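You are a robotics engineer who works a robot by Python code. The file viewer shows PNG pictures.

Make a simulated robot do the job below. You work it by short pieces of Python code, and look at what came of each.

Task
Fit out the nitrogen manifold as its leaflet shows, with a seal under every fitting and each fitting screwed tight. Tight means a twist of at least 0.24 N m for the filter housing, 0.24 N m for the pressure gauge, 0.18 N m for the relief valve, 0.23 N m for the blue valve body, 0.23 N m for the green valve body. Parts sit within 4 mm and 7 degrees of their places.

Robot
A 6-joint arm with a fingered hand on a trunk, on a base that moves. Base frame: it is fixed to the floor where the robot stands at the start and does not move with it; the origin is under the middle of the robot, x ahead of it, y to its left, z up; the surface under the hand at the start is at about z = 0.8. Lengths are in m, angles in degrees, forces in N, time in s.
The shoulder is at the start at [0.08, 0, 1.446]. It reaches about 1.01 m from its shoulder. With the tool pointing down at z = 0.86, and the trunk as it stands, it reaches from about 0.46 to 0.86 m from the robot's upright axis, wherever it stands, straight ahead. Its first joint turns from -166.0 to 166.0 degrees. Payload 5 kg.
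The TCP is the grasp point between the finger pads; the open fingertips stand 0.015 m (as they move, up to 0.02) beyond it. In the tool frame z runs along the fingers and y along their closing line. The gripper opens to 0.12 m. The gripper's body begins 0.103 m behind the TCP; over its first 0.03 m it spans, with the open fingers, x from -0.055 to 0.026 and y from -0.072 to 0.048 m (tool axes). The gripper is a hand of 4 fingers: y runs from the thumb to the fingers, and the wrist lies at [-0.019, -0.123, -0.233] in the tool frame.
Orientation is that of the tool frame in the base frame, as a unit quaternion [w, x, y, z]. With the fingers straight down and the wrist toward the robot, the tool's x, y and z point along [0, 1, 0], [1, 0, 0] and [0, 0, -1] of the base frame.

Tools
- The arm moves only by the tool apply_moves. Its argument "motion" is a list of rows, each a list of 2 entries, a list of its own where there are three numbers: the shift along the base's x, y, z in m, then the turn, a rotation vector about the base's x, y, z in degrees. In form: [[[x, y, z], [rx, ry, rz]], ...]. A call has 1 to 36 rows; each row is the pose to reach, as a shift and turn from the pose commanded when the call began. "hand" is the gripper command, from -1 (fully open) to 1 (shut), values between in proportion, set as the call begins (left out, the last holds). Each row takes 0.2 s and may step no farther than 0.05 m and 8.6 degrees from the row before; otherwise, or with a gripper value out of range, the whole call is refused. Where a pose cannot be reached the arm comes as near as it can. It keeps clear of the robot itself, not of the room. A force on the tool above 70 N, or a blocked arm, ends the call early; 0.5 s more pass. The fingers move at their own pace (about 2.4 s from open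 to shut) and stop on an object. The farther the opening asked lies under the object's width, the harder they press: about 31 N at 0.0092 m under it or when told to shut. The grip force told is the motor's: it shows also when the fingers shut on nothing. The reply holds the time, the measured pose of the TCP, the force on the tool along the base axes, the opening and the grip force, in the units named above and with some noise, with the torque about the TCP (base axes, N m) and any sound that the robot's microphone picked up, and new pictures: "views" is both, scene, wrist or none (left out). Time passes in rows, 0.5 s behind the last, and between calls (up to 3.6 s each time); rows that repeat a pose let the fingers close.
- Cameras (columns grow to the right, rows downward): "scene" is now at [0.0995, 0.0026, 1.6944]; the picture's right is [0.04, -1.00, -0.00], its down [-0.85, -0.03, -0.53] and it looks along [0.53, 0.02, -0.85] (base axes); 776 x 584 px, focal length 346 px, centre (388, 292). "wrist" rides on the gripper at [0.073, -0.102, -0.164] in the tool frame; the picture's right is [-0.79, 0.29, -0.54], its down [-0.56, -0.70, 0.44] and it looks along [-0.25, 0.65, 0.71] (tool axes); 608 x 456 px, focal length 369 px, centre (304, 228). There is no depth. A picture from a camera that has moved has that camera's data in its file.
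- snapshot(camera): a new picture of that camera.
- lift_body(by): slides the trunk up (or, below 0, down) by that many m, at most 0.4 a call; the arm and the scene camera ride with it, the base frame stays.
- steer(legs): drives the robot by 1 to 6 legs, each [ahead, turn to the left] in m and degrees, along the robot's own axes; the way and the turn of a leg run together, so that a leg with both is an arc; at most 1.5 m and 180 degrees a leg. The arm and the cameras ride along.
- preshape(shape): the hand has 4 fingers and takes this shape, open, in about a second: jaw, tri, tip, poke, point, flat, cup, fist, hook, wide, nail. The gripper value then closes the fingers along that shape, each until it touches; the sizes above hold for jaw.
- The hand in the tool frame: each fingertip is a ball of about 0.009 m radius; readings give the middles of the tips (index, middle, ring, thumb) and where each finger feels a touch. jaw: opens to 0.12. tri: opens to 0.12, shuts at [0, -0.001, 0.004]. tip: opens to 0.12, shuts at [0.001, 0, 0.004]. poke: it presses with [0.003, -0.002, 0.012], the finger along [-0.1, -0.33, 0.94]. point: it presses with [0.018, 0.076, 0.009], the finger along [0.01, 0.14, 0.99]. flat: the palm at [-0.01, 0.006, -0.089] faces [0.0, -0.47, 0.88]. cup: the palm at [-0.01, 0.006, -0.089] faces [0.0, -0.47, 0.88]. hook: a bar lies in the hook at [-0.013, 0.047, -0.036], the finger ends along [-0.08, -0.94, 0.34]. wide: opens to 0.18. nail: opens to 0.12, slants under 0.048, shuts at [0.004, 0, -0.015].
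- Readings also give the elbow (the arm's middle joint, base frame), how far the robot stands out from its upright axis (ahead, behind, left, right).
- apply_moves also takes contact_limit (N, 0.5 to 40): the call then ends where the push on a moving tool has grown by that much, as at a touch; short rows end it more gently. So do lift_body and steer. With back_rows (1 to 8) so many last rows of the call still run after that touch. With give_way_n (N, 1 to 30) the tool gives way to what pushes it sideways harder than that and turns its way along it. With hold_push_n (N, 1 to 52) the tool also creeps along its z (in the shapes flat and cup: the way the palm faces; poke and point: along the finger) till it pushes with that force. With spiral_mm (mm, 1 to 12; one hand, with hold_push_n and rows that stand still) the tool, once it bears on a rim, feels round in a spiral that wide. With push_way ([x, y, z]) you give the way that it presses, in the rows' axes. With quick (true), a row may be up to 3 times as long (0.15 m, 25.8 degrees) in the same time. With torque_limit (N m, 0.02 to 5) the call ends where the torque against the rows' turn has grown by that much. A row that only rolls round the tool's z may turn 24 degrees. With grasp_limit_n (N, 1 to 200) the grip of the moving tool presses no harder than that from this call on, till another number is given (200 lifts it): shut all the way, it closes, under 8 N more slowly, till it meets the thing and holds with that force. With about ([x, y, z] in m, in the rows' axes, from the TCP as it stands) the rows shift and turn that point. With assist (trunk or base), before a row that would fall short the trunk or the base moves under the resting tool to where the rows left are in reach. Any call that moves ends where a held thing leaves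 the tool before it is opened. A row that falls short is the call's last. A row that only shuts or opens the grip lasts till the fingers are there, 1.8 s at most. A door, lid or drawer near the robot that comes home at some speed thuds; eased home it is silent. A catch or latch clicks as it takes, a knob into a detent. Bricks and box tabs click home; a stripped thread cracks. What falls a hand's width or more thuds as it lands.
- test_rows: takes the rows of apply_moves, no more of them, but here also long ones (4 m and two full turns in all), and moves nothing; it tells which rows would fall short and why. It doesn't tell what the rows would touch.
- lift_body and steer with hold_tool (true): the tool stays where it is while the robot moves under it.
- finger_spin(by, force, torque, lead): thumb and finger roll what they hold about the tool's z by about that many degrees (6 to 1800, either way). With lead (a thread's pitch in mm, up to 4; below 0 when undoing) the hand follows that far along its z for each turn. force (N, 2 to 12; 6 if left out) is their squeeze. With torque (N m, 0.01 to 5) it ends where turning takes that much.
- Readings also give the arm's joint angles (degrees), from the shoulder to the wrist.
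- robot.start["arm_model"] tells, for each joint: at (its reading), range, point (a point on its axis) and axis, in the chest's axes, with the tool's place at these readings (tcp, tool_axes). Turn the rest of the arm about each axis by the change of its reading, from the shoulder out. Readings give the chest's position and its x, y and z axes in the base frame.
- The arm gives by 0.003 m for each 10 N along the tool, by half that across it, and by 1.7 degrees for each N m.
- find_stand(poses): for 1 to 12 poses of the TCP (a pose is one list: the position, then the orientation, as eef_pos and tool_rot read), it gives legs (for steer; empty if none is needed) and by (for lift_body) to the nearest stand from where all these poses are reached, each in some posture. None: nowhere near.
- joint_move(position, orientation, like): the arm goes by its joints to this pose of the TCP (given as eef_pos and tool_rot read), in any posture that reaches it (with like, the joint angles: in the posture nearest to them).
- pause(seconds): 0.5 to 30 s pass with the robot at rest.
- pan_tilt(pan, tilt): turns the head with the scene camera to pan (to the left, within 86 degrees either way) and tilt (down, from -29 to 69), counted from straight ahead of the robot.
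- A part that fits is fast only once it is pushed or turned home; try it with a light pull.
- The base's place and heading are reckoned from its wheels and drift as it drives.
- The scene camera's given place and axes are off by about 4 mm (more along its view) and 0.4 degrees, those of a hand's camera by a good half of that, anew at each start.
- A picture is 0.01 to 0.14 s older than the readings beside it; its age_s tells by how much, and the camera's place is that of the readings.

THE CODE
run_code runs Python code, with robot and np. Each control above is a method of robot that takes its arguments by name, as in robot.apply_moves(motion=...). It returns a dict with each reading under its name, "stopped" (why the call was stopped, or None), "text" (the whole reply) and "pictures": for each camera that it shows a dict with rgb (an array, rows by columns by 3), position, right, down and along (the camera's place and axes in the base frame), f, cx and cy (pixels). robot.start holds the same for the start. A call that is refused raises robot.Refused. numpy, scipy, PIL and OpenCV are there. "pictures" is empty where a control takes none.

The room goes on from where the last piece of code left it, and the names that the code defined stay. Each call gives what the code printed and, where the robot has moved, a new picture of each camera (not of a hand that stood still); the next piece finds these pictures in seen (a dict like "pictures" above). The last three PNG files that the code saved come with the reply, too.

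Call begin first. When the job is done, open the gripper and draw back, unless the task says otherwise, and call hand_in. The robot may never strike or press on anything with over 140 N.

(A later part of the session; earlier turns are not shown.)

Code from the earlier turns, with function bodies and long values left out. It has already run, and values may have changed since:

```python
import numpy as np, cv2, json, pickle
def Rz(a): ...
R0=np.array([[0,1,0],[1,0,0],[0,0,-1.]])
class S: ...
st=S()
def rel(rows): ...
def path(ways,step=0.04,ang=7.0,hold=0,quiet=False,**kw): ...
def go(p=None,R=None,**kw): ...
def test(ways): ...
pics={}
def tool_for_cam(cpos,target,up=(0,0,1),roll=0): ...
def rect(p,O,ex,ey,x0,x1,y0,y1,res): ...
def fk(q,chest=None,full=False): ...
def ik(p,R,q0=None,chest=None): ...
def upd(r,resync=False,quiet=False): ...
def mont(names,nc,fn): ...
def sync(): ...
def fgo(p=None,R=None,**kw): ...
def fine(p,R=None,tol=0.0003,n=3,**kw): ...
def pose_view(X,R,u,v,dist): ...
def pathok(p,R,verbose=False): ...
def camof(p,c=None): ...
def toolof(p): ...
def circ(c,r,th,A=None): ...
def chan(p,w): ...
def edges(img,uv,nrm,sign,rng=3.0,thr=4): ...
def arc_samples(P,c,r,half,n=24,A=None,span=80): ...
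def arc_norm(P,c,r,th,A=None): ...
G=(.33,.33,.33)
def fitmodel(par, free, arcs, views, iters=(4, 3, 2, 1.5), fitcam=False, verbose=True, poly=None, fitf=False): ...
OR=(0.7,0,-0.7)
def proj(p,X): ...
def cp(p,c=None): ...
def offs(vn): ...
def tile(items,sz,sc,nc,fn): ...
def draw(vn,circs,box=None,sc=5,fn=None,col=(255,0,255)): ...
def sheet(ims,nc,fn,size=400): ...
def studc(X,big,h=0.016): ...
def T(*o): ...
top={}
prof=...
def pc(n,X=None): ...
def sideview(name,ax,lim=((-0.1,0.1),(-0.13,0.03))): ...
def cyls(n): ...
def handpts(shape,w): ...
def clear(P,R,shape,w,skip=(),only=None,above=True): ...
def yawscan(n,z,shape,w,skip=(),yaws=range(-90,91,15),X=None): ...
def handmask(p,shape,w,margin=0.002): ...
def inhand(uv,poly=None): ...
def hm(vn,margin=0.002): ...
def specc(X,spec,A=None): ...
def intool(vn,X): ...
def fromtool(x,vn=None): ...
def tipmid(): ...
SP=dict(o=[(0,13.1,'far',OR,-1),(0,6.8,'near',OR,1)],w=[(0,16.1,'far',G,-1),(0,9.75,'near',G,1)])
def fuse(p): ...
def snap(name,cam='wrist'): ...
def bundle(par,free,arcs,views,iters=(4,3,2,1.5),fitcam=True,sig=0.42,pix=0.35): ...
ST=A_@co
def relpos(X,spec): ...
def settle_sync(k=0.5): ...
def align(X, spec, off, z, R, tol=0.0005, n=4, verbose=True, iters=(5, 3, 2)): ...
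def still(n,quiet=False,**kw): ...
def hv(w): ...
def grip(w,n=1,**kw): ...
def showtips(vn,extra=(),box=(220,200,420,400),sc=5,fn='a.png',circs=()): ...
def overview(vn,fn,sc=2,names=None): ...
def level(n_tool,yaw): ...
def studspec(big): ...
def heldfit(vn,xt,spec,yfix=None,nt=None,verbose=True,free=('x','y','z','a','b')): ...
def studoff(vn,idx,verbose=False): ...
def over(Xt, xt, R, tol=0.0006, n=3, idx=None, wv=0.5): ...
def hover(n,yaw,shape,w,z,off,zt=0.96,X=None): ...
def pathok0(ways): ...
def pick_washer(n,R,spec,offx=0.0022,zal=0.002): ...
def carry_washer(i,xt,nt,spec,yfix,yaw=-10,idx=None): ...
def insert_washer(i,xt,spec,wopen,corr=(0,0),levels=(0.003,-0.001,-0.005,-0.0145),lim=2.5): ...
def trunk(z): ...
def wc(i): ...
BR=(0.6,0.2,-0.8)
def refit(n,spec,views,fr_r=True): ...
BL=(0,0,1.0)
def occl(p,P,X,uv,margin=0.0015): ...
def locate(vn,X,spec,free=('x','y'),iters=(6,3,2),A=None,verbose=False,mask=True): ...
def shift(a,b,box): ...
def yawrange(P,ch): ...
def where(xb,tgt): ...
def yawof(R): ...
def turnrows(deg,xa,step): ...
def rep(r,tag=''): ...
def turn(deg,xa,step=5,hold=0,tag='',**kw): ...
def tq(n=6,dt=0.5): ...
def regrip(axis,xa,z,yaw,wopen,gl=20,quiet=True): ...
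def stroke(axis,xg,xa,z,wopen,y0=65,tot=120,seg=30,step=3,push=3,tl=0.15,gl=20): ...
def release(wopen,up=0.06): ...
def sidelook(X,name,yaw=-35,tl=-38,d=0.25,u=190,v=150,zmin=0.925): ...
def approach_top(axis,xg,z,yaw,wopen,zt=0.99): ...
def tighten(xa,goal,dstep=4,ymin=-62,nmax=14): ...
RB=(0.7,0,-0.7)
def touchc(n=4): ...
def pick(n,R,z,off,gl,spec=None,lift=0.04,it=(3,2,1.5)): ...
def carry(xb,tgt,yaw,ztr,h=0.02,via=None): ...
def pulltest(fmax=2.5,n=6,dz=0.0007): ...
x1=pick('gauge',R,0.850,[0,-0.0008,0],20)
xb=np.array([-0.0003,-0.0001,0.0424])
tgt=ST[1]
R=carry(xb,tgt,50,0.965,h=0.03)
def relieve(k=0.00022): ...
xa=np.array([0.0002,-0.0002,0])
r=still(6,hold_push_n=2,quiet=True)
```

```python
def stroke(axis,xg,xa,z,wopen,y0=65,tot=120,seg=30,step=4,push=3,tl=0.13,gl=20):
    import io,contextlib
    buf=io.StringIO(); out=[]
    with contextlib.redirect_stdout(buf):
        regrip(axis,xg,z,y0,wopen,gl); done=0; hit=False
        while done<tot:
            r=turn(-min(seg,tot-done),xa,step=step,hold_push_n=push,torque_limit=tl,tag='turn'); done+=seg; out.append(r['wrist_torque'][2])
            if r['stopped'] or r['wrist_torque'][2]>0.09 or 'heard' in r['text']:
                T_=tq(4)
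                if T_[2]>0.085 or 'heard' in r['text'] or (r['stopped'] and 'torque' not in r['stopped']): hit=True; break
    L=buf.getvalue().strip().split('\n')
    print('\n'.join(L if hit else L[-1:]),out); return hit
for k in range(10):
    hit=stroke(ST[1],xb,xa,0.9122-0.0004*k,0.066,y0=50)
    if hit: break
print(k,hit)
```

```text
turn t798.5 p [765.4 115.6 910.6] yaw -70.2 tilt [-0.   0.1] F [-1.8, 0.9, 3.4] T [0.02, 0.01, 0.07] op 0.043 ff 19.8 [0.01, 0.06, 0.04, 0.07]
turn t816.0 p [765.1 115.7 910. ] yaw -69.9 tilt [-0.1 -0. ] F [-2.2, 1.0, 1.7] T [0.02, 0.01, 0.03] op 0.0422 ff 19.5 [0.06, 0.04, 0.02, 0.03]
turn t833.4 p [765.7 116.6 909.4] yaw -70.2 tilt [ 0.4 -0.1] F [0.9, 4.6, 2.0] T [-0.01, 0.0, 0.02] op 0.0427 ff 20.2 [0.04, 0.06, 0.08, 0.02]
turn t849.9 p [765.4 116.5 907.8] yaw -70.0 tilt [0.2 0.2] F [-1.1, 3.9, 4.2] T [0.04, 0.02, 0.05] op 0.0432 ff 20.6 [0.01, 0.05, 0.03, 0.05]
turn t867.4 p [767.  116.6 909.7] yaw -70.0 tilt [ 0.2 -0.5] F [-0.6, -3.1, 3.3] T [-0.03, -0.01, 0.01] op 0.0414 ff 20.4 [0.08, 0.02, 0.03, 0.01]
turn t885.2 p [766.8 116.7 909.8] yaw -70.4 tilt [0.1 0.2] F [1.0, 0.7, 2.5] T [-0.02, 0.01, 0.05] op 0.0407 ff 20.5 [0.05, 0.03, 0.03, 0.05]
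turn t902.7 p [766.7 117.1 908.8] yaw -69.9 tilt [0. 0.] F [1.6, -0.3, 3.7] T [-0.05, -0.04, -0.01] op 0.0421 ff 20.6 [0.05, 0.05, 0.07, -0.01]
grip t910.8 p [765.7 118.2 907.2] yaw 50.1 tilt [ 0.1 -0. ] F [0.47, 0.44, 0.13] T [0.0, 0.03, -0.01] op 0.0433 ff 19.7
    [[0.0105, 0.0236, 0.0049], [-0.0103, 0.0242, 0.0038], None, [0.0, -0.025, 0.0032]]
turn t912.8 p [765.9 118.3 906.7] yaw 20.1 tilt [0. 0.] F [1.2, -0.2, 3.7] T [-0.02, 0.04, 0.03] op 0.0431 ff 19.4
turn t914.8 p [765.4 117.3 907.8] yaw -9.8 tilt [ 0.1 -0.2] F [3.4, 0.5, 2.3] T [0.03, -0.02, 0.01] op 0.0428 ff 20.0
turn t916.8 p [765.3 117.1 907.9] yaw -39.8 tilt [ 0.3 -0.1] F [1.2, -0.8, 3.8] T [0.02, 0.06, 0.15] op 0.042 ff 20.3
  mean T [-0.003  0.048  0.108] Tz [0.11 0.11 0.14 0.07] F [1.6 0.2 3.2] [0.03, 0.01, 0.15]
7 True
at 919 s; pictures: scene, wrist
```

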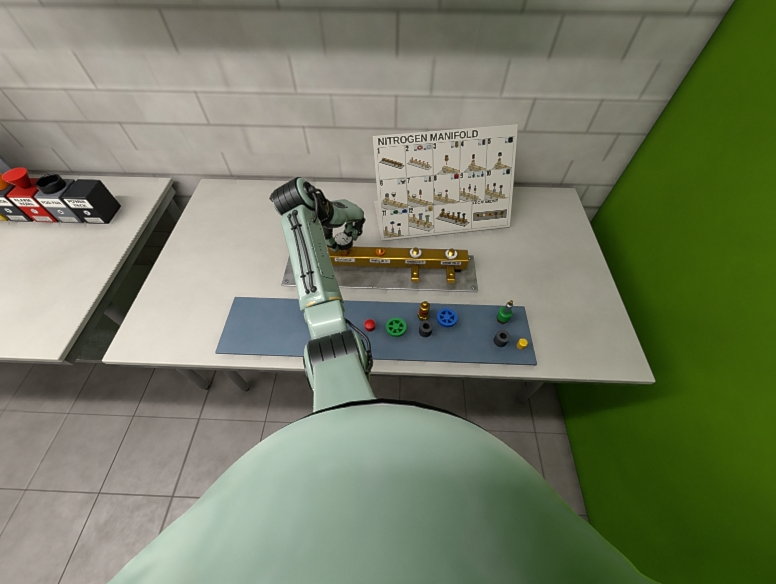

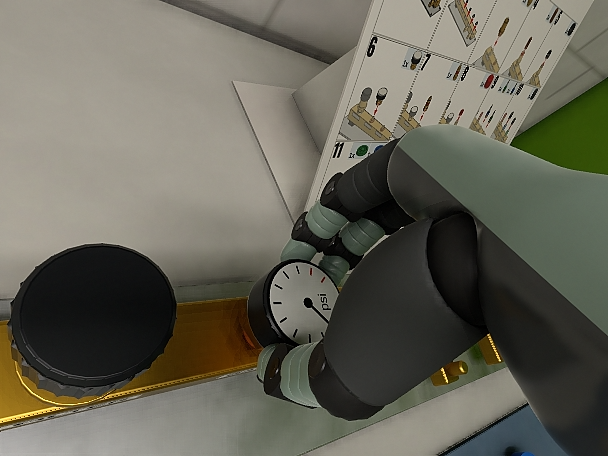

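```python
import inspect
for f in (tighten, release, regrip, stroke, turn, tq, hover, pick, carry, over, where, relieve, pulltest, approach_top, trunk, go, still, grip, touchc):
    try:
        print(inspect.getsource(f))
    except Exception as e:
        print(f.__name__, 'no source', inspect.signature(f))
print(st.p, yawof(st.R))
```

```text
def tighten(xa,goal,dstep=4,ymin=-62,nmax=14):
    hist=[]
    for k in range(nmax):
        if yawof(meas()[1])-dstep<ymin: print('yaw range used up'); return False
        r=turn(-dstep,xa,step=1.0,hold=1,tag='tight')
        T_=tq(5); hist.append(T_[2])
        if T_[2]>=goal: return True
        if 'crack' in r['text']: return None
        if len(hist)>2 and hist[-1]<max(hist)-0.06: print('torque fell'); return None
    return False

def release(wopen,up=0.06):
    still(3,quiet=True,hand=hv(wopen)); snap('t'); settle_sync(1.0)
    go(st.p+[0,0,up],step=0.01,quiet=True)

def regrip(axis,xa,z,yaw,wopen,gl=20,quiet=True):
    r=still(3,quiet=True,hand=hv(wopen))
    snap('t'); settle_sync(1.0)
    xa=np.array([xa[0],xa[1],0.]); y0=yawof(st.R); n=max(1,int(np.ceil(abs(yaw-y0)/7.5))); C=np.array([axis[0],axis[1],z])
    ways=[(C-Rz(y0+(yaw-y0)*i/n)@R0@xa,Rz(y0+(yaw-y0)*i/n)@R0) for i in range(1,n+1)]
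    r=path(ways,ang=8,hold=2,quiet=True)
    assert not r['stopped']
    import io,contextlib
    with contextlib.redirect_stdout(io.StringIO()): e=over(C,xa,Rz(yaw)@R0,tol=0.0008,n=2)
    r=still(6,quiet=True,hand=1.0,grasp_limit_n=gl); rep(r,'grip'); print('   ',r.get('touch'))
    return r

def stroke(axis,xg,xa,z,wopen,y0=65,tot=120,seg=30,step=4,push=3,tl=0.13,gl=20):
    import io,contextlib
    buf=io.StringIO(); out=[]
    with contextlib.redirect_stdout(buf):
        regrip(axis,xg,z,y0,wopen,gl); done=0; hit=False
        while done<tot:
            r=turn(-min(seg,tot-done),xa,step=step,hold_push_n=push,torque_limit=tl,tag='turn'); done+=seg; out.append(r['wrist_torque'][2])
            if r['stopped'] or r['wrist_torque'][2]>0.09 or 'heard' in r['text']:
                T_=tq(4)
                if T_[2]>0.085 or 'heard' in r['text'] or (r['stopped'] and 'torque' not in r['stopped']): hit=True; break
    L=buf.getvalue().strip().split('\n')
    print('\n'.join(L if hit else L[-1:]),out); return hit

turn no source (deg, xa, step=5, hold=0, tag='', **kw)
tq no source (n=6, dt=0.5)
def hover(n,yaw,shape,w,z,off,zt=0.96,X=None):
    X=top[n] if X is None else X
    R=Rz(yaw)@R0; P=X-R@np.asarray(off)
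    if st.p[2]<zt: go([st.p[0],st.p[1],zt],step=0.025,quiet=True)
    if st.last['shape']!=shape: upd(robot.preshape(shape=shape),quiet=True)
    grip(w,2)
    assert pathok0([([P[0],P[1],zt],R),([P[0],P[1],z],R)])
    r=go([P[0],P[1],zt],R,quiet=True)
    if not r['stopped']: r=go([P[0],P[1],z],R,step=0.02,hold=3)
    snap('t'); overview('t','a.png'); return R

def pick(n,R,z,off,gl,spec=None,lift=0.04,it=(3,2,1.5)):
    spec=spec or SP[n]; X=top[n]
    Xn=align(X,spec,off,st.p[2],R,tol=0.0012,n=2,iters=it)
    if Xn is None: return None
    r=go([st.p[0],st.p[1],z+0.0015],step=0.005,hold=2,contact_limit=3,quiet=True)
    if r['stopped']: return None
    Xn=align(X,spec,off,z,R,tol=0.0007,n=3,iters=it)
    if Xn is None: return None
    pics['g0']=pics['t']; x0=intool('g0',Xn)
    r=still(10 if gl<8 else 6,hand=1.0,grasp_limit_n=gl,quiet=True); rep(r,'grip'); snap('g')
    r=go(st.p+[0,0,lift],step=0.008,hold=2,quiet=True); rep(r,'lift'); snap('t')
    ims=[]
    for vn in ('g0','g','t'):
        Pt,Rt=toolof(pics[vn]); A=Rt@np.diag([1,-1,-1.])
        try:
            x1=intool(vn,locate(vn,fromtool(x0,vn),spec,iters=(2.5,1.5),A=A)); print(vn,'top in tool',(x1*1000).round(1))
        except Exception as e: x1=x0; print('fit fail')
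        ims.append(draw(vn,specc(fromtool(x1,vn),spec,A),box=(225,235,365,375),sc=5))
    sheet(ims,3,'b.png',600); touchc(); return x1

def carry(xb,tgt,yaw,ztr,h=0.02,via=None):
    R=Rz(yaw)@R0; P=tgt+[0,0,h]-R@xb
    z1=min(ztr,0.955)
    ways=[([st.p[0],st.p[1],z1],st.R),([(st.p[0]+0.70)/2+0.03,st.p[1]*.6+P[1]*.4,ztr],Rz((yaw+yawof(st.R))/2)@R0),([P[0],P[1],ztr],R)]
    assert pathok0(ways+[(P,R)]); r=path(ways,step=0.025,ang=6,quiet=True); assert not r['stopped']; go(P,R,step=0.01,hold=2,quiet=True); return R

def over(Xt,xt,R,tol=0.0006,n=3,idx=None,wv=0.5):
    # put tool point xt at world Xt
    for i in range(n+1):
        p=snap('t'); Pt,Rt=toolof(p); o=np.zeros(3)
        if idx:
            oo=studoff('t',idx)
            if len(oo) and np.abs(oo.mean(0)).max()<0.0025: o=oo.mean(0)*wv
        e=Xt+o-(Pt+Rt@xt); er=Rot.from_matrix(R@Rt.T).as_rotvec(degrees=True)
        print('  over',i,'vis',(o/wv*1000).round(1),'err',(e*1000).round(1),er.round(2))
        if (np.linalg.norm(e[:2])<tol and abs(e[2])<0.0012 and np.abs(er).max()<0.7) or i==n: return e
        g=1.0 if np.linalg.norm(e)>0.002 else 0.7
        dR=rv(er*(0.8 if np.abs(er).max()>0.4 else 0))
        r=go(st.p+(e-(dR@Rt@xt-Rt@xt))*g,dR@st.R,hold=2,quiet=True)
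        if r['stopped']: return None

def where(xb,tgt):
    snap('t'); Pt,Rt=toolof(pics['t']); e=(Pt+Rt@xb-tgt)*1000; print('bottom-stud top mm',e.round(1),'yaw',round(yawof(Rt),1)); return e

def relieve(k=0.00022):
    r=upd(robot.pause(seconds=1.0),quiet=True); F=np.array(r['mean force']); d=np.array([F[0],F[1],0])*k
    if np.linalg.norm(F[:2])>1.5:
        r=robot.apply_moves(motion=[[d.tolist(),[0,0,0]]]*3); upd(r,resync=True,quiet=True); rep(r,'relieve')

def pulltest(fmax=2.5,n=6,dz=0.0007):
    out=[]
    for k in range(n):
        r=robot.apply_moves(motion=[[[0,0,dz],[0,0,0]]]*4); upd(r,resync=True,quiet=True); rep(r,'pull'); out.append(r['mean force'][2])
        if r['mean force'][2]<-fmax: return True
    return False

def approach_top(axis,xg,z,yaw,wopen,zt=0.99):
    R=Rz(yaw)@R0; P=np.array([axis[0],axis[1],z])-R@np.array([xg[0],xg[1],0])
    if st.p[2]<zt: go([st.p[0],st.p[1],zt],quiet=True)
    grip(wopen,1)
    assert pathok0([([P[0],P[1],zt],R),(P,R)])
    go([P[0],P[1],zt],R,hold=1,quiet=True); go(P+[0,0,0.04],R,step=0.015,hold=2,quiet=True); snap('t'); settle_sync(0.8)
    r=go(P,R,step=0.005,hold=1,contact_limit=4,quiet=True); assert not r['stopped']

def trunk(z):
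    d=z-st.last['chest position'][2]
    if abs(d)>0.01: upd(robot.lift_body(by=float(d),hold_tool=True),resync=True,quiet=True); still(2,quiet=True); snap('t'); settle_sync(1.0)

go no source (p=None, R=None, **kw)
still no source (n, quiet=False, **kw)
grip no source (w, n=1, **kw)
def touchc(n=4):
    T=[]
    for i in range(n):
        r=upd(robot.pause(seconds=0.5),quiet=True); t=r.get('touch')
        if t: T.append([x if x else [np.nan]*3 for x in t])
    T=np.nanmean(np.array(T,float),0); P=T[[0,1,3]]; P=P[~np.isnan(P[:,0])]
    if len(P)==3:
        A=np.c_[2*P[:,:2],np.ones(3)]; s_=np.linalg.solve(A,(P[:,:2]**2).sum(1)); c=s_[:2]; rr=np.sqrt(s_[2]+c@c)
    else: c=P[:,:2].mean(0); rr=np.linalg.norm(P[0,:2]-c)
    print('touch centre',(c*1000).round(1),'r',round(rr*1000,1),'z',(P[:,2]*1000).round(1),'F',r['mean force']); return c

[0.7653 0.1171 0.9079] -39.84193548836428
at 919 s; pictures: none, as the robot has not moved
```

```python
print(xa,xb)
ok=tighten(xa,0.32,dstep=4,ymin=-72); print(ok, yawof(st.R))
```

```text
[ 0.0002 -0.0002  0.    ] [-0.0003 -0.0001  0.0424]
tight t920.0 p [765.3 117.4 907.9] yaw -43.7 tilt [ 0.2 -0.4] F [2.0, 0.9, 2.7] T [0.02, -0.06, 0.17] op 0.0418 ff 20.0
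  mean T [ 0.012 -0.     0.156] Tz [0.18 0.14 0.15 0.15 0.16] F [2.6 0.3 2.6]
tight t923.8 p [764.9 117.2 908.1] yaw -47.5 tilt [ 0.1 -0.3] F [0.7, -1.9, 0.9] T [-0.01, 0.0, 0.19] op 0.0414 ff 20.0
  mean T [-0.022  0.002  0.13 ] Tz [0.18 0.12 0.11 0.12 0.12] F [ 0.6 -0.8  0.6]
tight t927.4 p [765.  117.5 908. ] yaw -51.5 tilt [ 0.1 -0.3] F [2.7, -0.2, 2.0] T [-0.05, -0.1, 0.22] op 0.0414 ff 20.2
  mean T [-0.018 -0.048  0.202] Tz [0.19 0.22 0.2  0.21 0.19] F [ 3.2 -1.1  2. ]
tight t931.0 p [765.3 117.5 907.9] yaw -55.6 tilt [-0.1 -0.5] F [2.8, 0.2, 1.8] T [-0.05, -0.05, 0.19] op 0.0413 ff 20.1
  mean T [-0.01  -0.042  0.234] Tz [0.22 0.25 0.25 0.21 0.24] F [ 1.6 -0.1  2.5]
tight t934.8 p [765.4 117.6 907.9] yaw -59.3 tilt [-0.  -0.4] F [2.6, 1.1, 2.3] T [-0.02, 0.0, 0.25] op 0.0415 ff 20.1
  mean T [-0.03  -0.064  0.258] Tz [0.31 0.22 0.25 0.24 0.27] F [ 3.3 -0.   2.5]
tight t938.4 p [765.6 117.7 907.8] yaw -63.2 tilt [ 0.2 -0.4] F [4.3, -0.1, 3.7] T [-0.04, -0.07, 0.26] op 0.0415 ff 20.2
  mean T [-0.004 -0.046  0.296] Tz [0.27 0.31 0.3  0.29 0.31] F [ 2.6 -0.5  3.1]
tight t942.1 p [765.2 117.3 907.8] yaw -67.4 tilt [ 0.2 -0.3] F [2.5, -1.1, 2.7] T [0.02, -0.02, 0.3] op 0.0418 ff 20.5
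  mean T [-0.002 -0.034  0.308] Tz [0.31 0.28 0.31 0.31 0.33] F [ 3.  -0.1  2.7]
tight t945.7 p [765.4 117.3 907.7] yaw -71.4 tilt [ 0.2 -0.2] F [2.5, -0.3, 3.5] T [0.02, -0.02, 0.32] op 0.0418 ff 20.1
  mean T [-0.004 -0.014  0.33 ] Tz [0.31 0.34 0.35 0.33 0.32] F [ 2.4 -0.2  3. ]
True -71.35804072672555
at 948 s; pictures: scene, wrist
```

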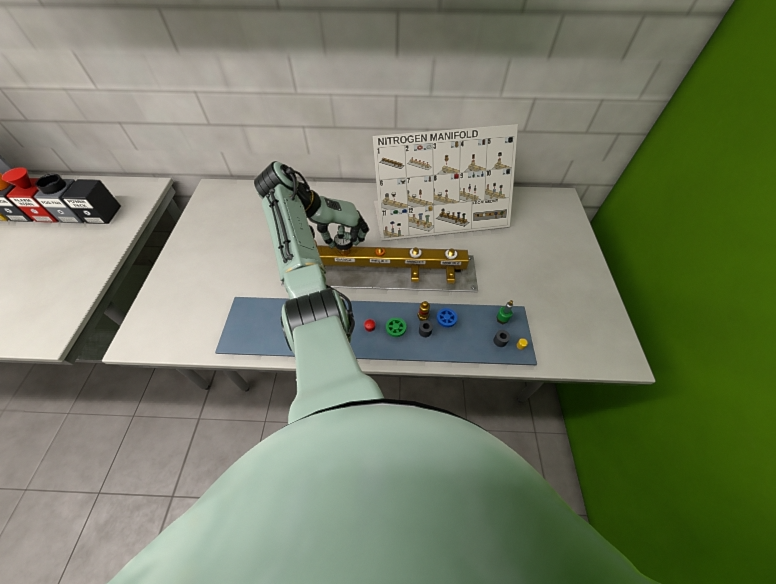

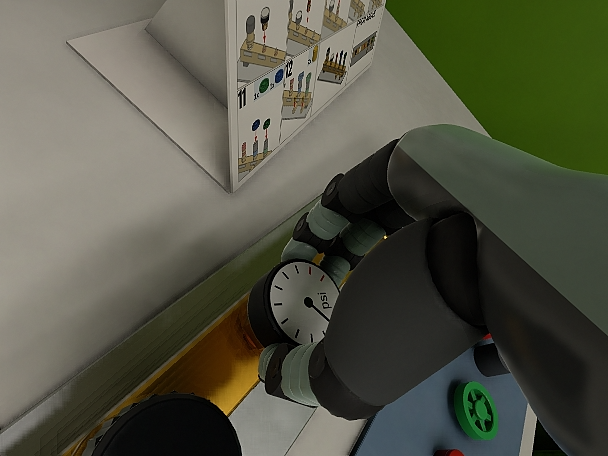

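```python
release(0.066,up=0.07); T0=tq(5)
top['gauge']=np.array([ST[1][0],ST[1][1],0.914])
print(prof.keys(), SP.keys())
print(prof['relief'], prof['red'], prof['blue'], prof['gauge'])
print(SP)
```

```text
mean T [-0.008  0.008 -0.01 ] Tz [-0.01 -0.03 -0.02  0.03 -0.02] F [-0.1  0.  -0. ]
dict_keys(['housing', 'elem', 'blue', 'cap', 'relief', 'gauge', 'red', 'y1', 'sl1', 'gw', 'y2', 'sl2', 'bw', 'green', 'w1', 'w2', 'w3', 'o1', 'o2']) dict_keys(['o', 'w', 'oh', 'wh', 'housing', 'elem', 'cap', 'gauge'])
[(0, 5), (1.5, 6.5), (12, 6.5), (13, 13), (50, 13), (64, 15)] [(0, 7.7), (3, 14), (18, 14)] [(0, 2.5), (1.5, 4), (12, 4), (12, 7.5), (46, 7.5), (47, 15.5), (69, 15.5), (85, 16)] [(0, 23), (1.5, 25), (20, 25), (46, 15)]
{'o': [(0, 13.1, 'far', (0.7, 0, -0.7), -1), (0, 6.8, 'near', (0.7, 0, -0.7), 1)], 'w': [(0, 16.1, 'far', (0.33, 0.33, 0.33), -1), (0, 9.75, 'near', (0.33, 0.33, 0.33), 1)], 'oh': [(0, 13.1, 'far', (0.7, 0, -0.7), -1), (0, 6.8, 'near', (0.7, 0, -0.7), 1), (4, 13.1, 'near', (0.7, 0, -0.7), -1)], 'wh': [(0, 16.1, 'far', (0.33, 0.33, 0.33), -1), (0, 9.75, 'near', (0.33, 0.33, 0.33), 1)], 'housing': [(0.7, np.float64(18.27), 'far', (0, 0, 1.0), 1), (np.float64(44.8), np.float64(23.12), 'near', (0, 0, 1.0), 1)], 'elem': [(1.5, np.float64(13.15), 'far', (0.7, 0, -0.7), -1), (np.float64(46.1), np.float64(13.32), 'near', (0.7, 0, -0.7), -1)], 'cap': [(2.5, np.float64(22.75), 'far', (0, 0, 1.0), 1), (np.float64(26.2), np.float64(22.99), 'near', (0, 0, 1.0), 1)], 'gauge': [(0.0, np.float64(23.05), 'all', (0.33, 0.33, 0.33), -1), (np.float64(19.0), np.float64(25.81), 'near', (0, 0, 1.0), 1)]}
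at 954 s; pictures: scene, wrist
```

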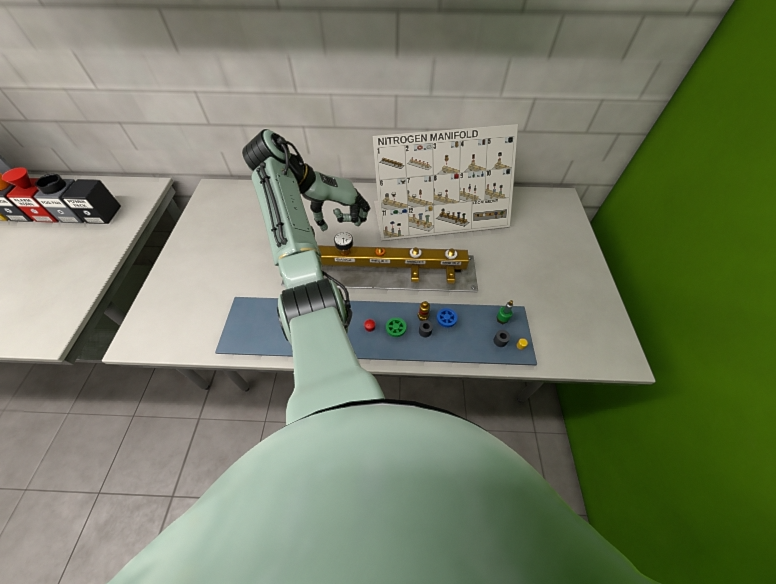

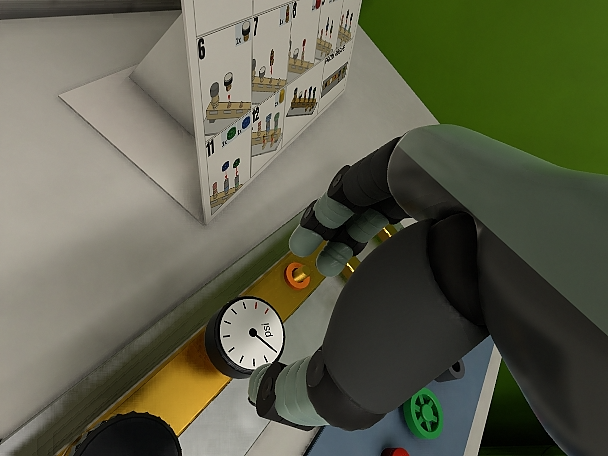

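```python
print(G,OR,BL,BR,RB)
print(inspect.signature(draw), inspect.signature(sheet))
X=top['relief']
spec=[(1.5,6.5,'far',BL,1),(13,13,'far',BL,1),(50,13,'near',BL,1),(66,14.5,'near',BL,1)]
ims=[]
for vn in ('p1','p4','p5','c7','q5'):
    u,v=proj(cp(pics[vn]),X-[0,0,0.03]); ims.append(draw(vn,specc(X,spec),box=(int(u-50),int(v-50),int(u+50),int(v+50)),sc=6))
sheet(ims,3,'a.png',600)
yawscan('relief',0.846,'tri',0.044)
```

```text
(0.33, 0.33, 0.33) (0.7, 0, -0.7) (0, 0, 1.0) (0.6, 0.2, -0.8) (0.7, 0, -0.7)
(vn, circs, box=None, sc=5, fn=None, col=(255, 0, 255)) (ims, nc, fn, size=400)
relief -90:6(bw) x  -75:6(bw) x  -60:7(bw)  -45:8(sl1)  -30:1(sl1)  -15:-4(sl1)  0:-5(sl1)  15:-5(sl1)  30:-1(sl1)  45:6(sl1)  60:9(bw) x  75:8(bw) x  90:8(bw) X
at 954 s; pictures: a.png
```

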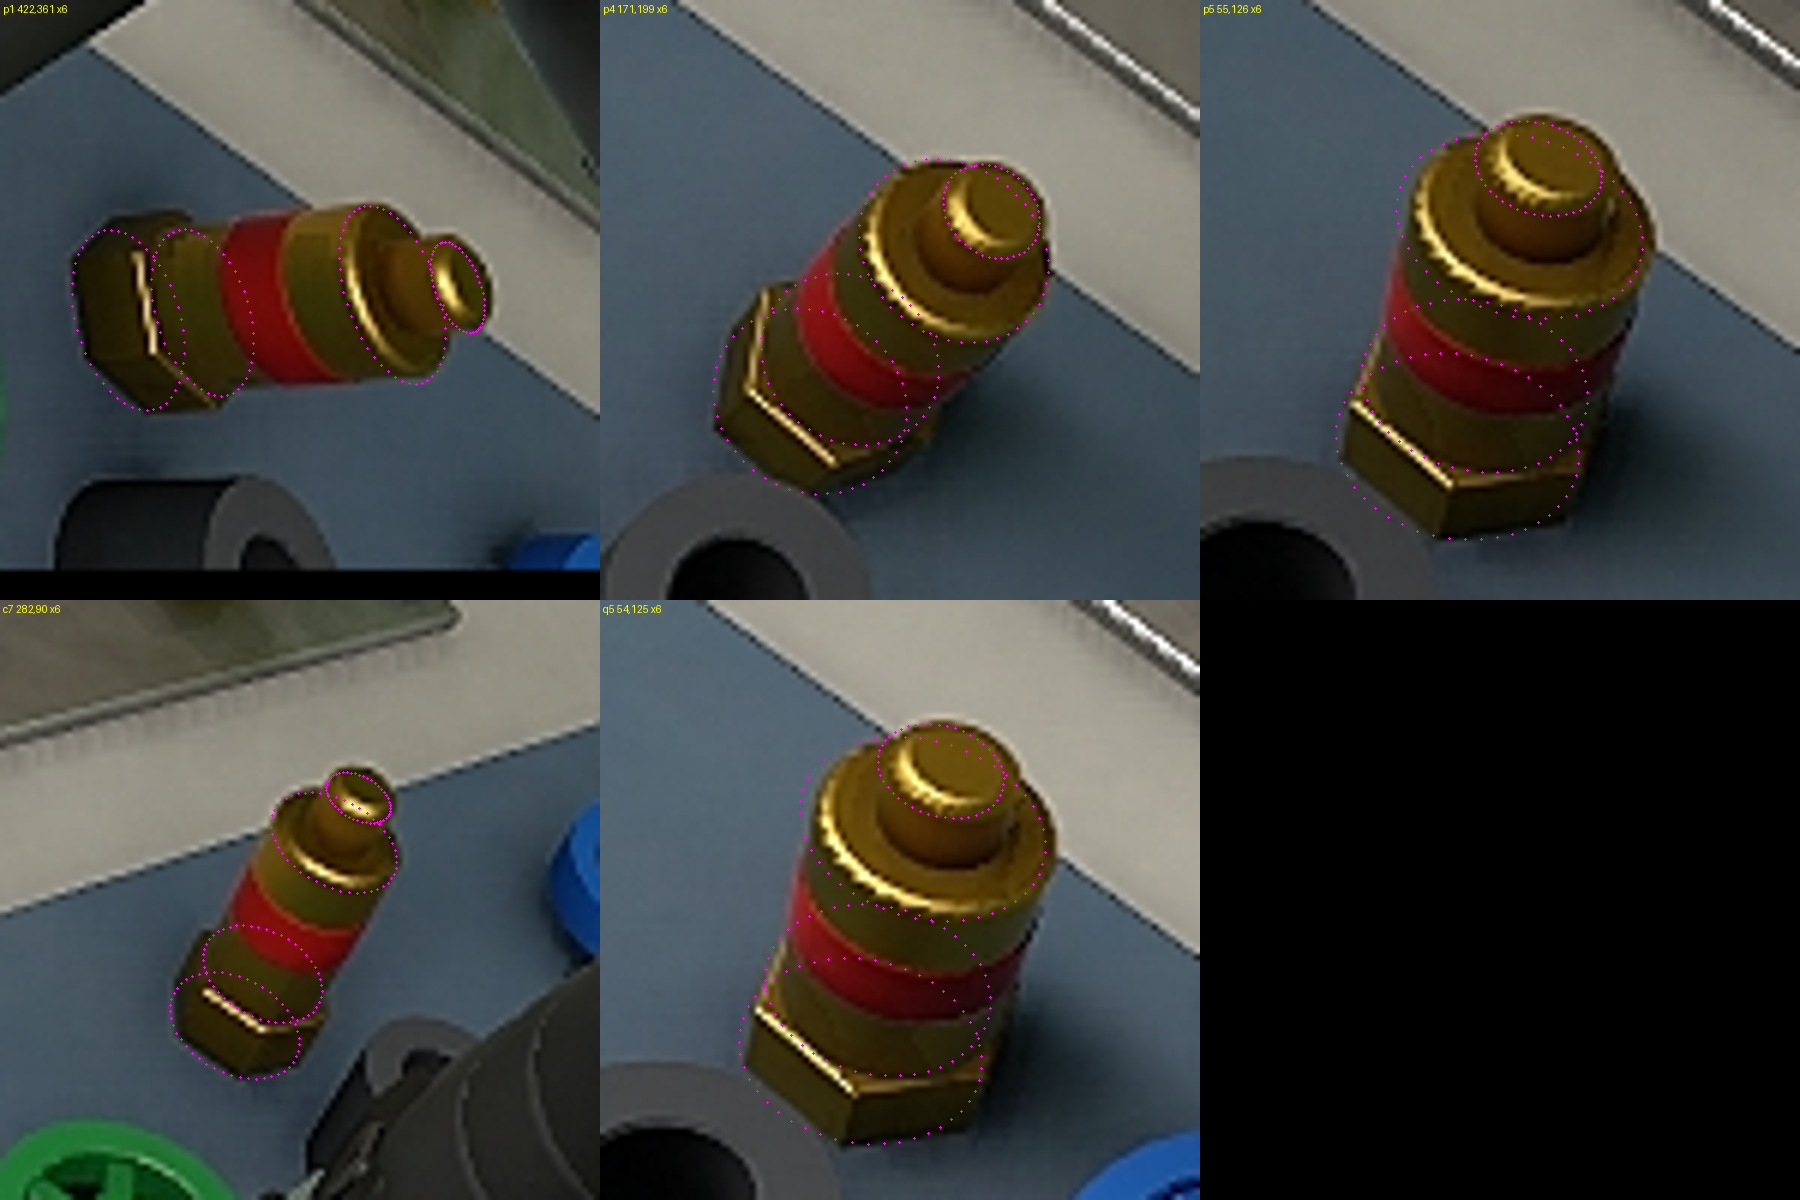

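```python
RG=(0.8,-0.8,0)
spec=[(1.2,6.7,'far',BL,1),(24,13.2,'near',RG,1),(37,13.2,'near',RG,-1)]
Xn,sp=refit('relief',spec,['p1','p4','p5','c7','q5']); print(Xn,sp)
ims=[]
for vn in ('p1','p4','p5','c7','q5'):
    u,v=proj(cp(pics[vn]),Xn-[0,0,0.03]); ims.append(draw(vn,specc(Xn,sp+[(13.5,13.2,'far',BL,1)]),box=(int(u-50),int(v-50),int(u+50),int(v+50)),sc=6))
sheet(ims,3,'a.png',600)
for z in (0.846,0.850,0.853): yawscan('relief',z,'tri',0.042,yaws=range(-60,61,10))
```

```text
n 295 med 0.086 {'x': '581.9(0.35)', 'y': '-98.3(0.23)', 'z': '874.0(0.48)', 'r0': '7.0(0.11)', 'r1': '12.4(0.12)', 'r2': '13.1(0.09)', 'd1': '24.7(0.26)', 'd2': '35.9(0.25)'}
[ 0.7648 -0.6418  1.5005] [-0.0981 -0.2405 -0.1095] [2.5  2.5  2.5  0.25 0.25 0.25]
off rms [0.2346 0.3151 0.2353]
[ 0.5819 -0.0983  0.874 ] [(1.2, np.float64(6.95), 'far', (0, 0, 1.0), 1), (np.float64(24.7), np.float64(12.44), 'near', (0.8, -0.8, 0), 1), (np.float64(35.9), np.float64(13.05), 'near', (0.8, -0.8, 0), -1)]
relief -60:7(bw)  -50:9(bw)  -40:6(sl1)  -30:1(sl1)  -20:-3(sl1)  -10:-5(sl1)  0:-5(sl1)  10:-5(sl1)  20:-4(sl1)  30:-1(sl1)  40:4(sl1)  50:9(sl1)  60:9(bw) x
relief -60:11(bw)  -50:12(sl1)  -40:8(sl1)  -30:3(sl1)  -20:0(sl1)  -10:-1(sl1)  0:-1(sl1)  10:-1(sl1)  20:-0(sl1)  30:2(sl1)  40:5(sl1)  50:10(sl1)  60:13(bw) x
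relief -60:14(bw)  -50:14(sl1)  -40:9(sl1)  -30:6(sl1)  -20:3(sl1)  -10:2(sl1)  0:2(sl1)  10:2(sl1)  20:2(sl1)  30:4(sl1)  40:7(sl1)  50:12(sl1)  60:15(bw) x
at 954 s; pictures: a.png
```

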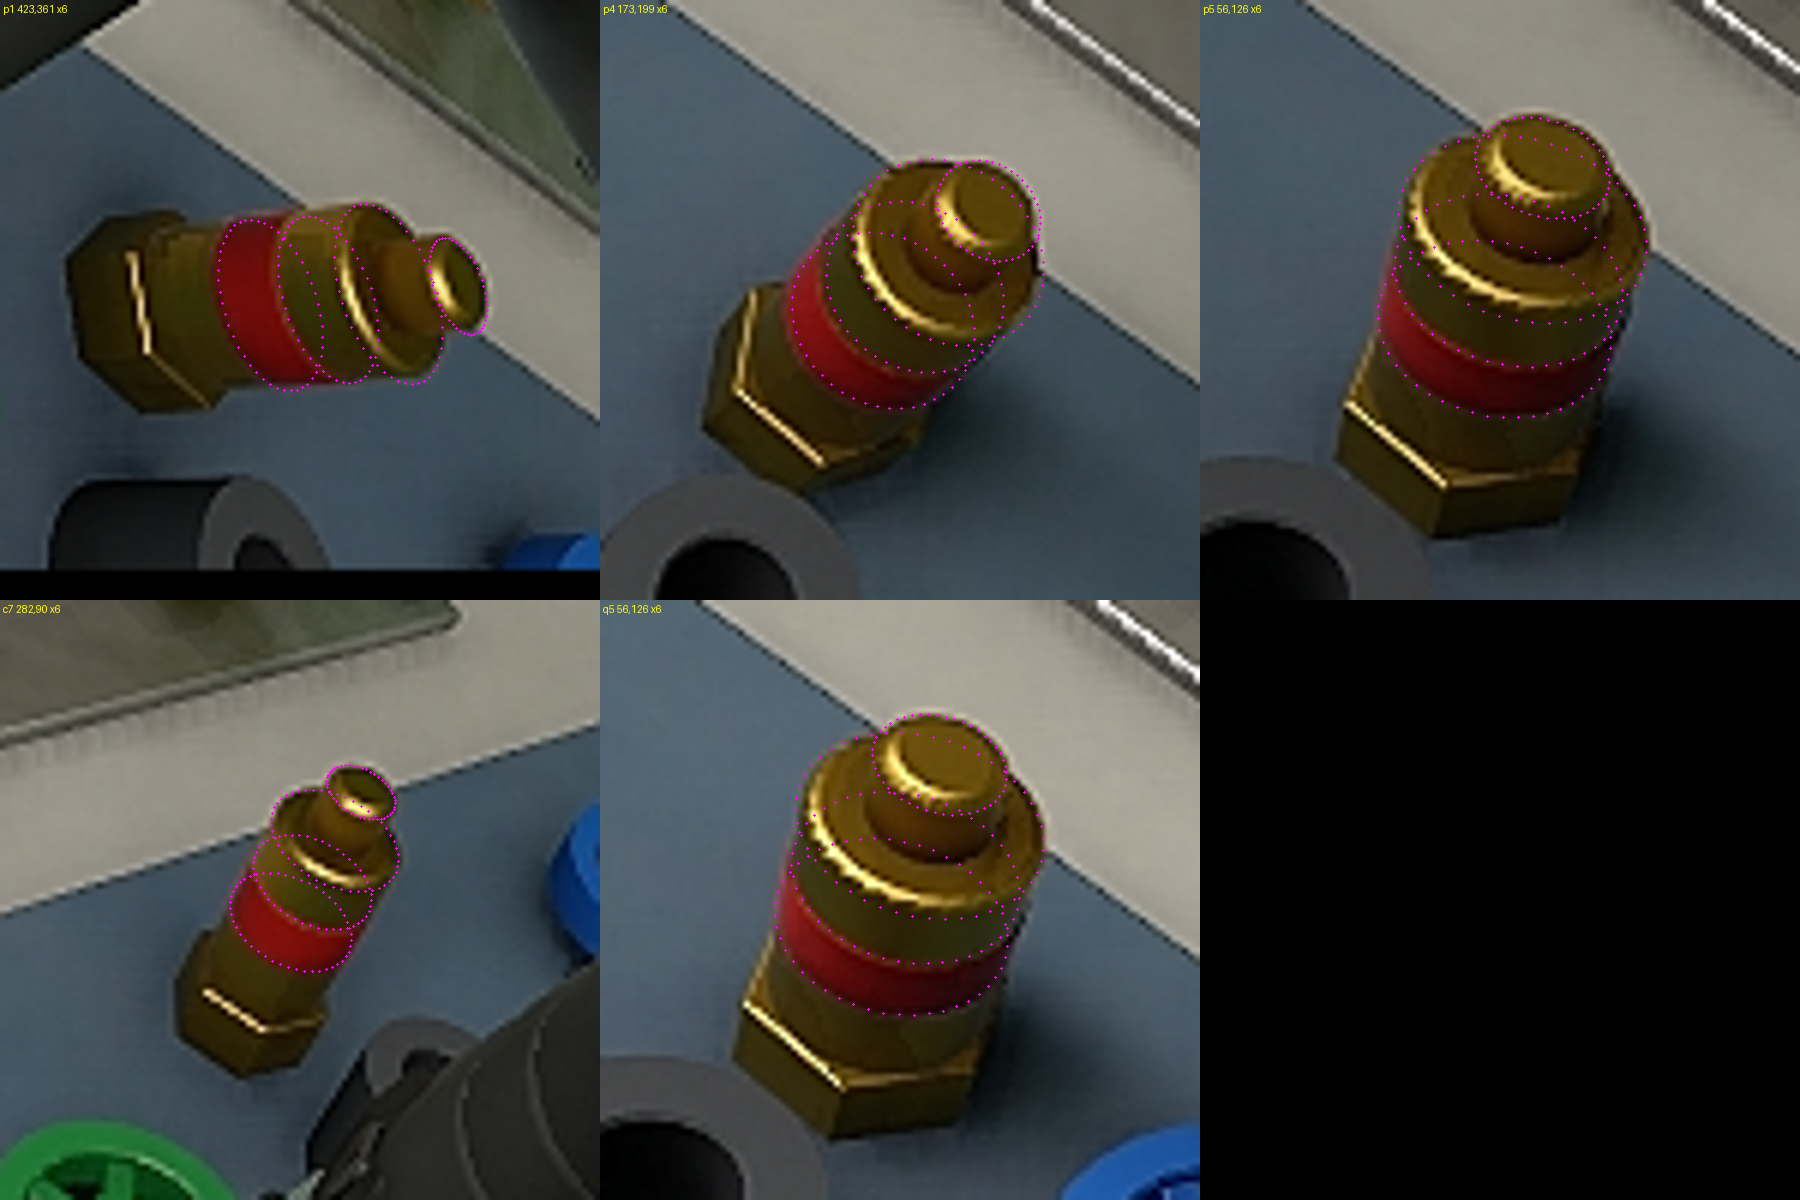

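```python
top['relief']=Xn; SP['relief']=sp
trunk(1.43)
R=hover('relief',-50,'tri',0.044,0.905,[0,-0.0005,0],zt=0.98)
```

```text
t=961.9 p [ 0.5817 -0.0993  0.905 ] dR [  0.3   0.3 -50.3] F [-0.2, -0.2, -0.2] T [0.0, 0.03, -0.03] open 0.0414 ff 0.0 stop: None
   | mean force: [0.48, -0.06, -0.03]
   | joints allow a turn about the tool's z of: [50.0, -140.0]
at 962 s; pictures: scene, wrist, a.png
```

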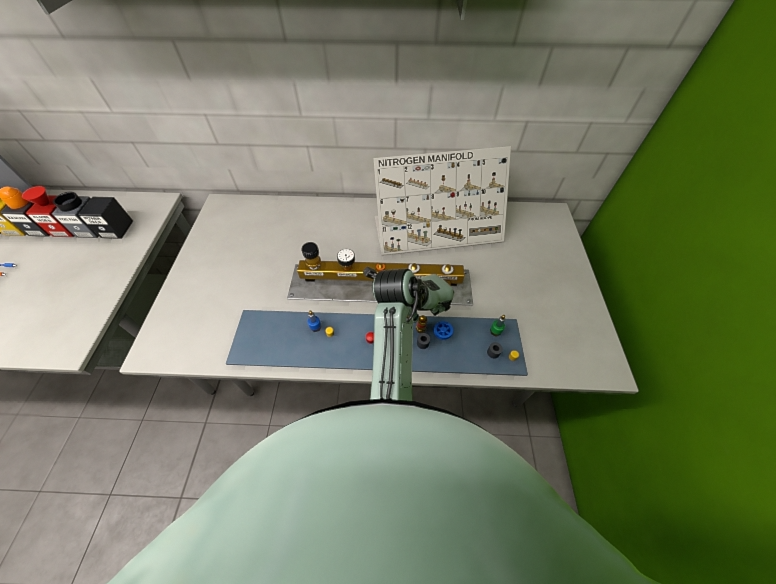

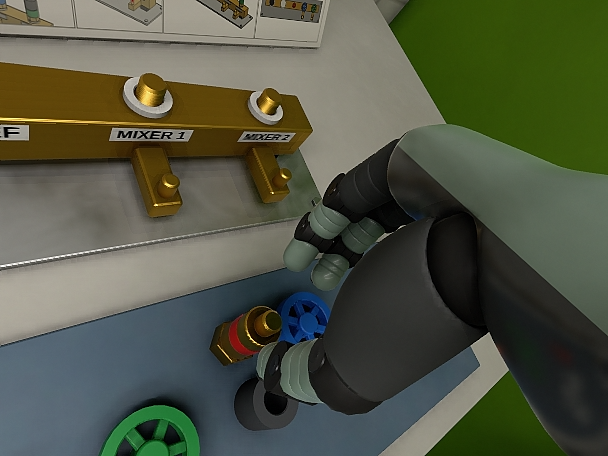

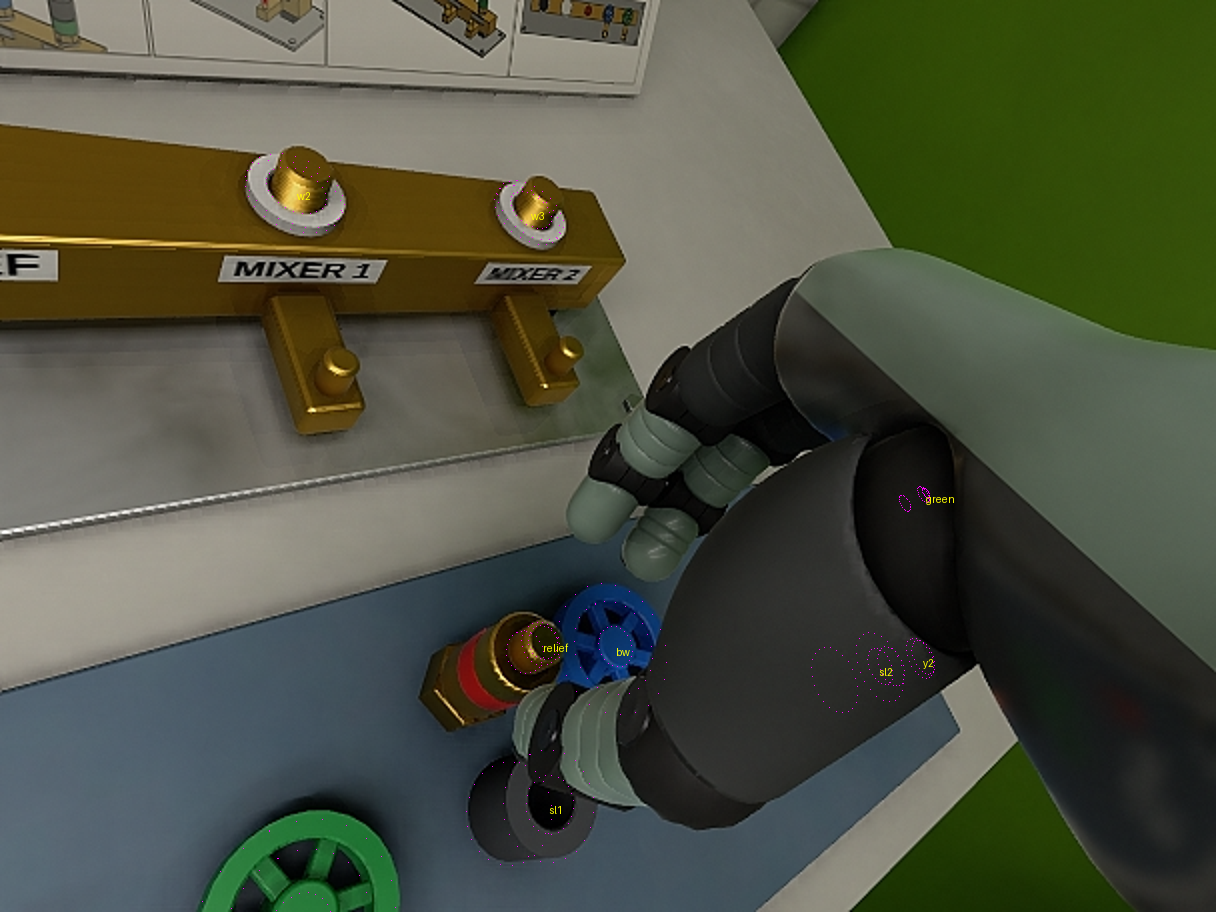

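```python
pics['n0']=pics['t']
x1=pick('relief',R,0.852,np.array([0,-0.0005,0]),15,lift=0.05); print(x1, st.p)
```

```text
align 0 seen-model [-0.4 -0.6  0. ] err [ 0.5 -0.2 -0.9] [-0.33 -0.18  0.35]
  align 0 seen-model [ 0.4 -0.2  0. ] err [ 0.6 -0.1 -2.6] [-0.22 -0.17  0.28]
  align 1 seen-model [-0.1 -0.5  0. ] err [-0.7  0.2 -0.1] [-0.3  -0.18  0.25]
  align 2 seen-model [-0.2 -0.4  0. ] err [-0.6  0.2  0. ] [-0.3  -0.18  0.26]
grip t968.6 p [582.4 -99.9 851.8] yaw -50.3 tilt [-0.   0.5] F [-0.19, 0.33, 0.74] T [0.03, 0.0, -0.01] op 0.0155 ff 15.2
lift t970.6 p [583.1 -99.3 900.1] yaw -50.3 tilt [-0.1  0.3] F [0.29, 0.22, -1.38] T [-0.01, 0.02, 0.02] op 0.0165 ff 15.0
g0 top in tool [ -0.3  -1.  -22. ]
g top in tool [ -0.8  -1.8 -22. ]
t top in tool [ -0.6  -1.4 -22. ]
touch centre [-0.  -1.7] r 13.0 z [4.9 3.8 2.9] F [-0.01, 0.13, -1.78]
[-0.0006 -0.0014 -0.022 ] [ 0.5822 -0.0987  0.9008]
at 973 s; pictures: scene, wrist, b.png
```

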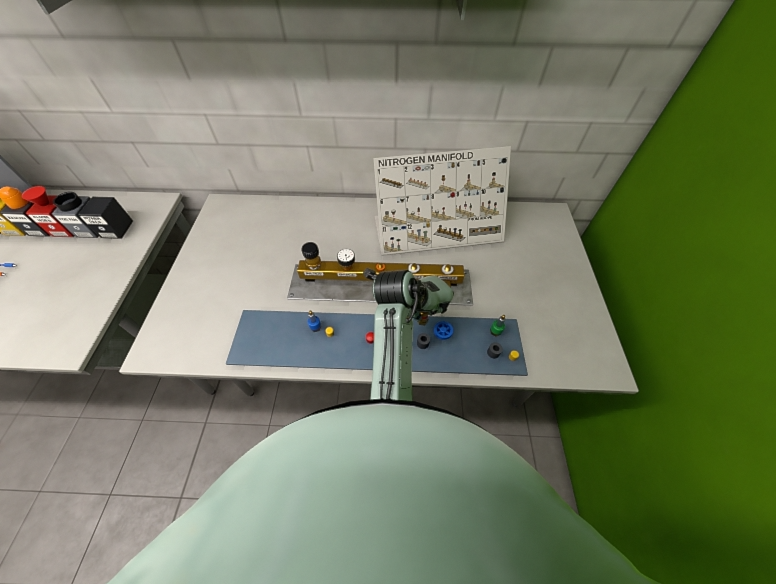

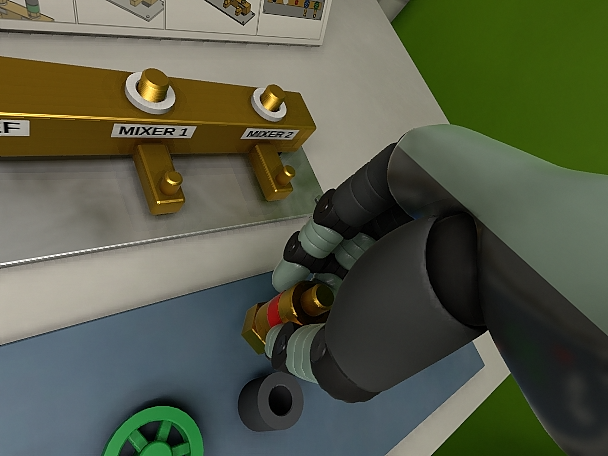

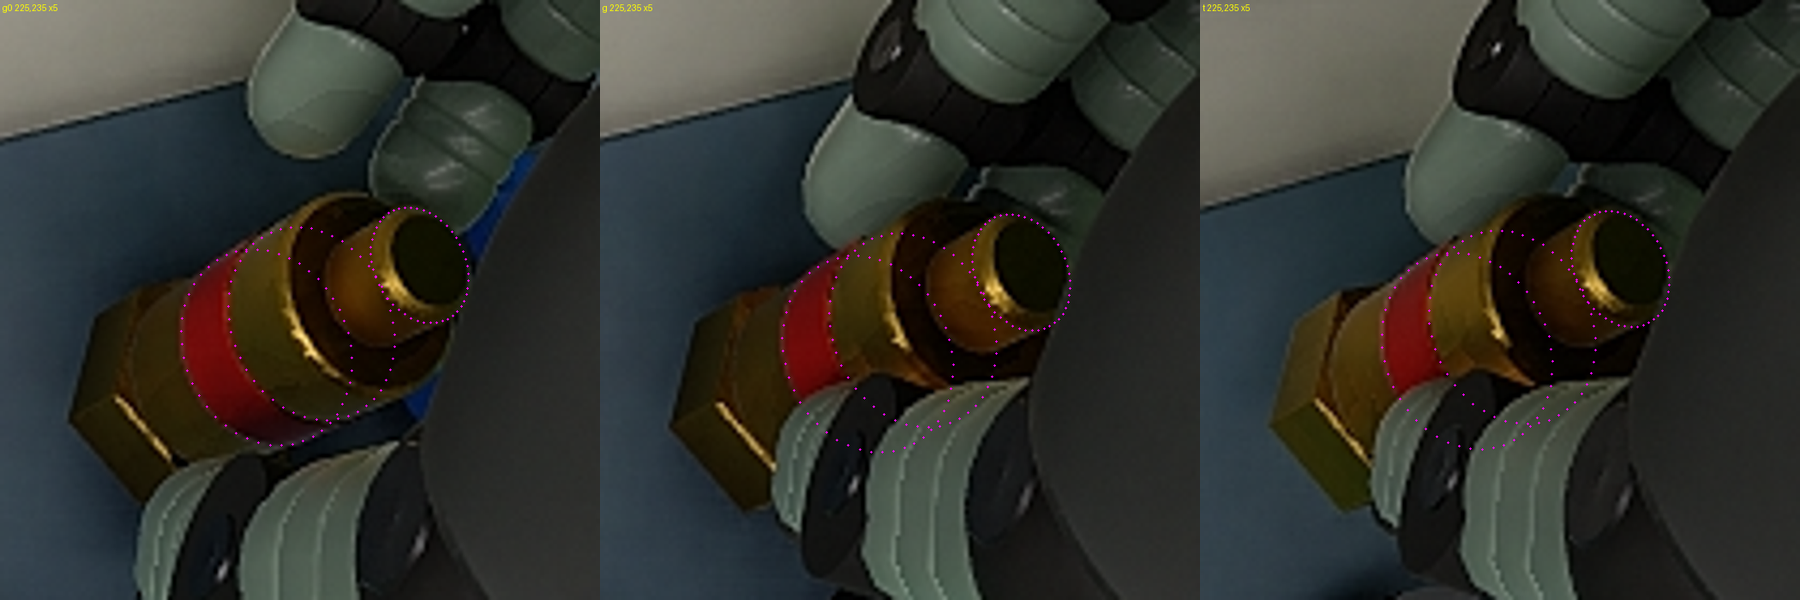

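```python
xa=np.array([-0.0003,-0.0015,0]); xb=np.array([-0.0003,-0.0015,0.0444])
print(top['gauge'],top['cap'],top['housing'])
for yaw in range(-90,76,15):
    Rr=Rz(yaw)@R0; print(yaw, clear(np.array([ST[2][0],ST[2][1],0.911]),Rr,'tri',0.044,only=['gauge','cap'],above=False),end='; ')
R=carry(xb,ST[2],50,0.975,h=0.03)
trunk(1.36)
e=over(ST[2]+[0,0,0.028],xb,R,n=2); overview('t','a.png')
```

```text
[0.7666 0.1164 0.914 ] [0.7708 0.2164 0.9425] [0.7708 0.2164 0.9285]
-90 (np.float64(0.026070582305588976), 'gauge'); -75 (np.float64(0.02853373099456624), 'gauge'); -60 (np.float64(0.03477628542826519), 'gauge'); -45 (np.float64(0.043616391175714225), 'gauge'); -30 (np.float64(0.05346699380495021), 'gauge'); -15 (np.float64(0.06318000437805484), 'gauge'); 0 (np.float64(0.059494769810756194), 'gauge'); 15 (np.float64(0.05094472384560354), 'gauge'); 30 (np.float64(0.041407501999744425), 'gauge'); 45 (np.float64(0.03201290335014494), 'gauge'); 60 (np.float64(0.025557235125479846), 'gauge'); 75 (np.float64(0.02350609811194014), 'gauge');   over 0 vis [0. 0. 0.] err [-1.3  1.2 -2.9] [0.32 0.06 0.1 ]
  over 1 vis [0. 0. 0.] err [ 0.4 -0.5  1.1] [0.35 0.05 0.07]
at 981 s; pictures: scene, wrist, a.png
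```

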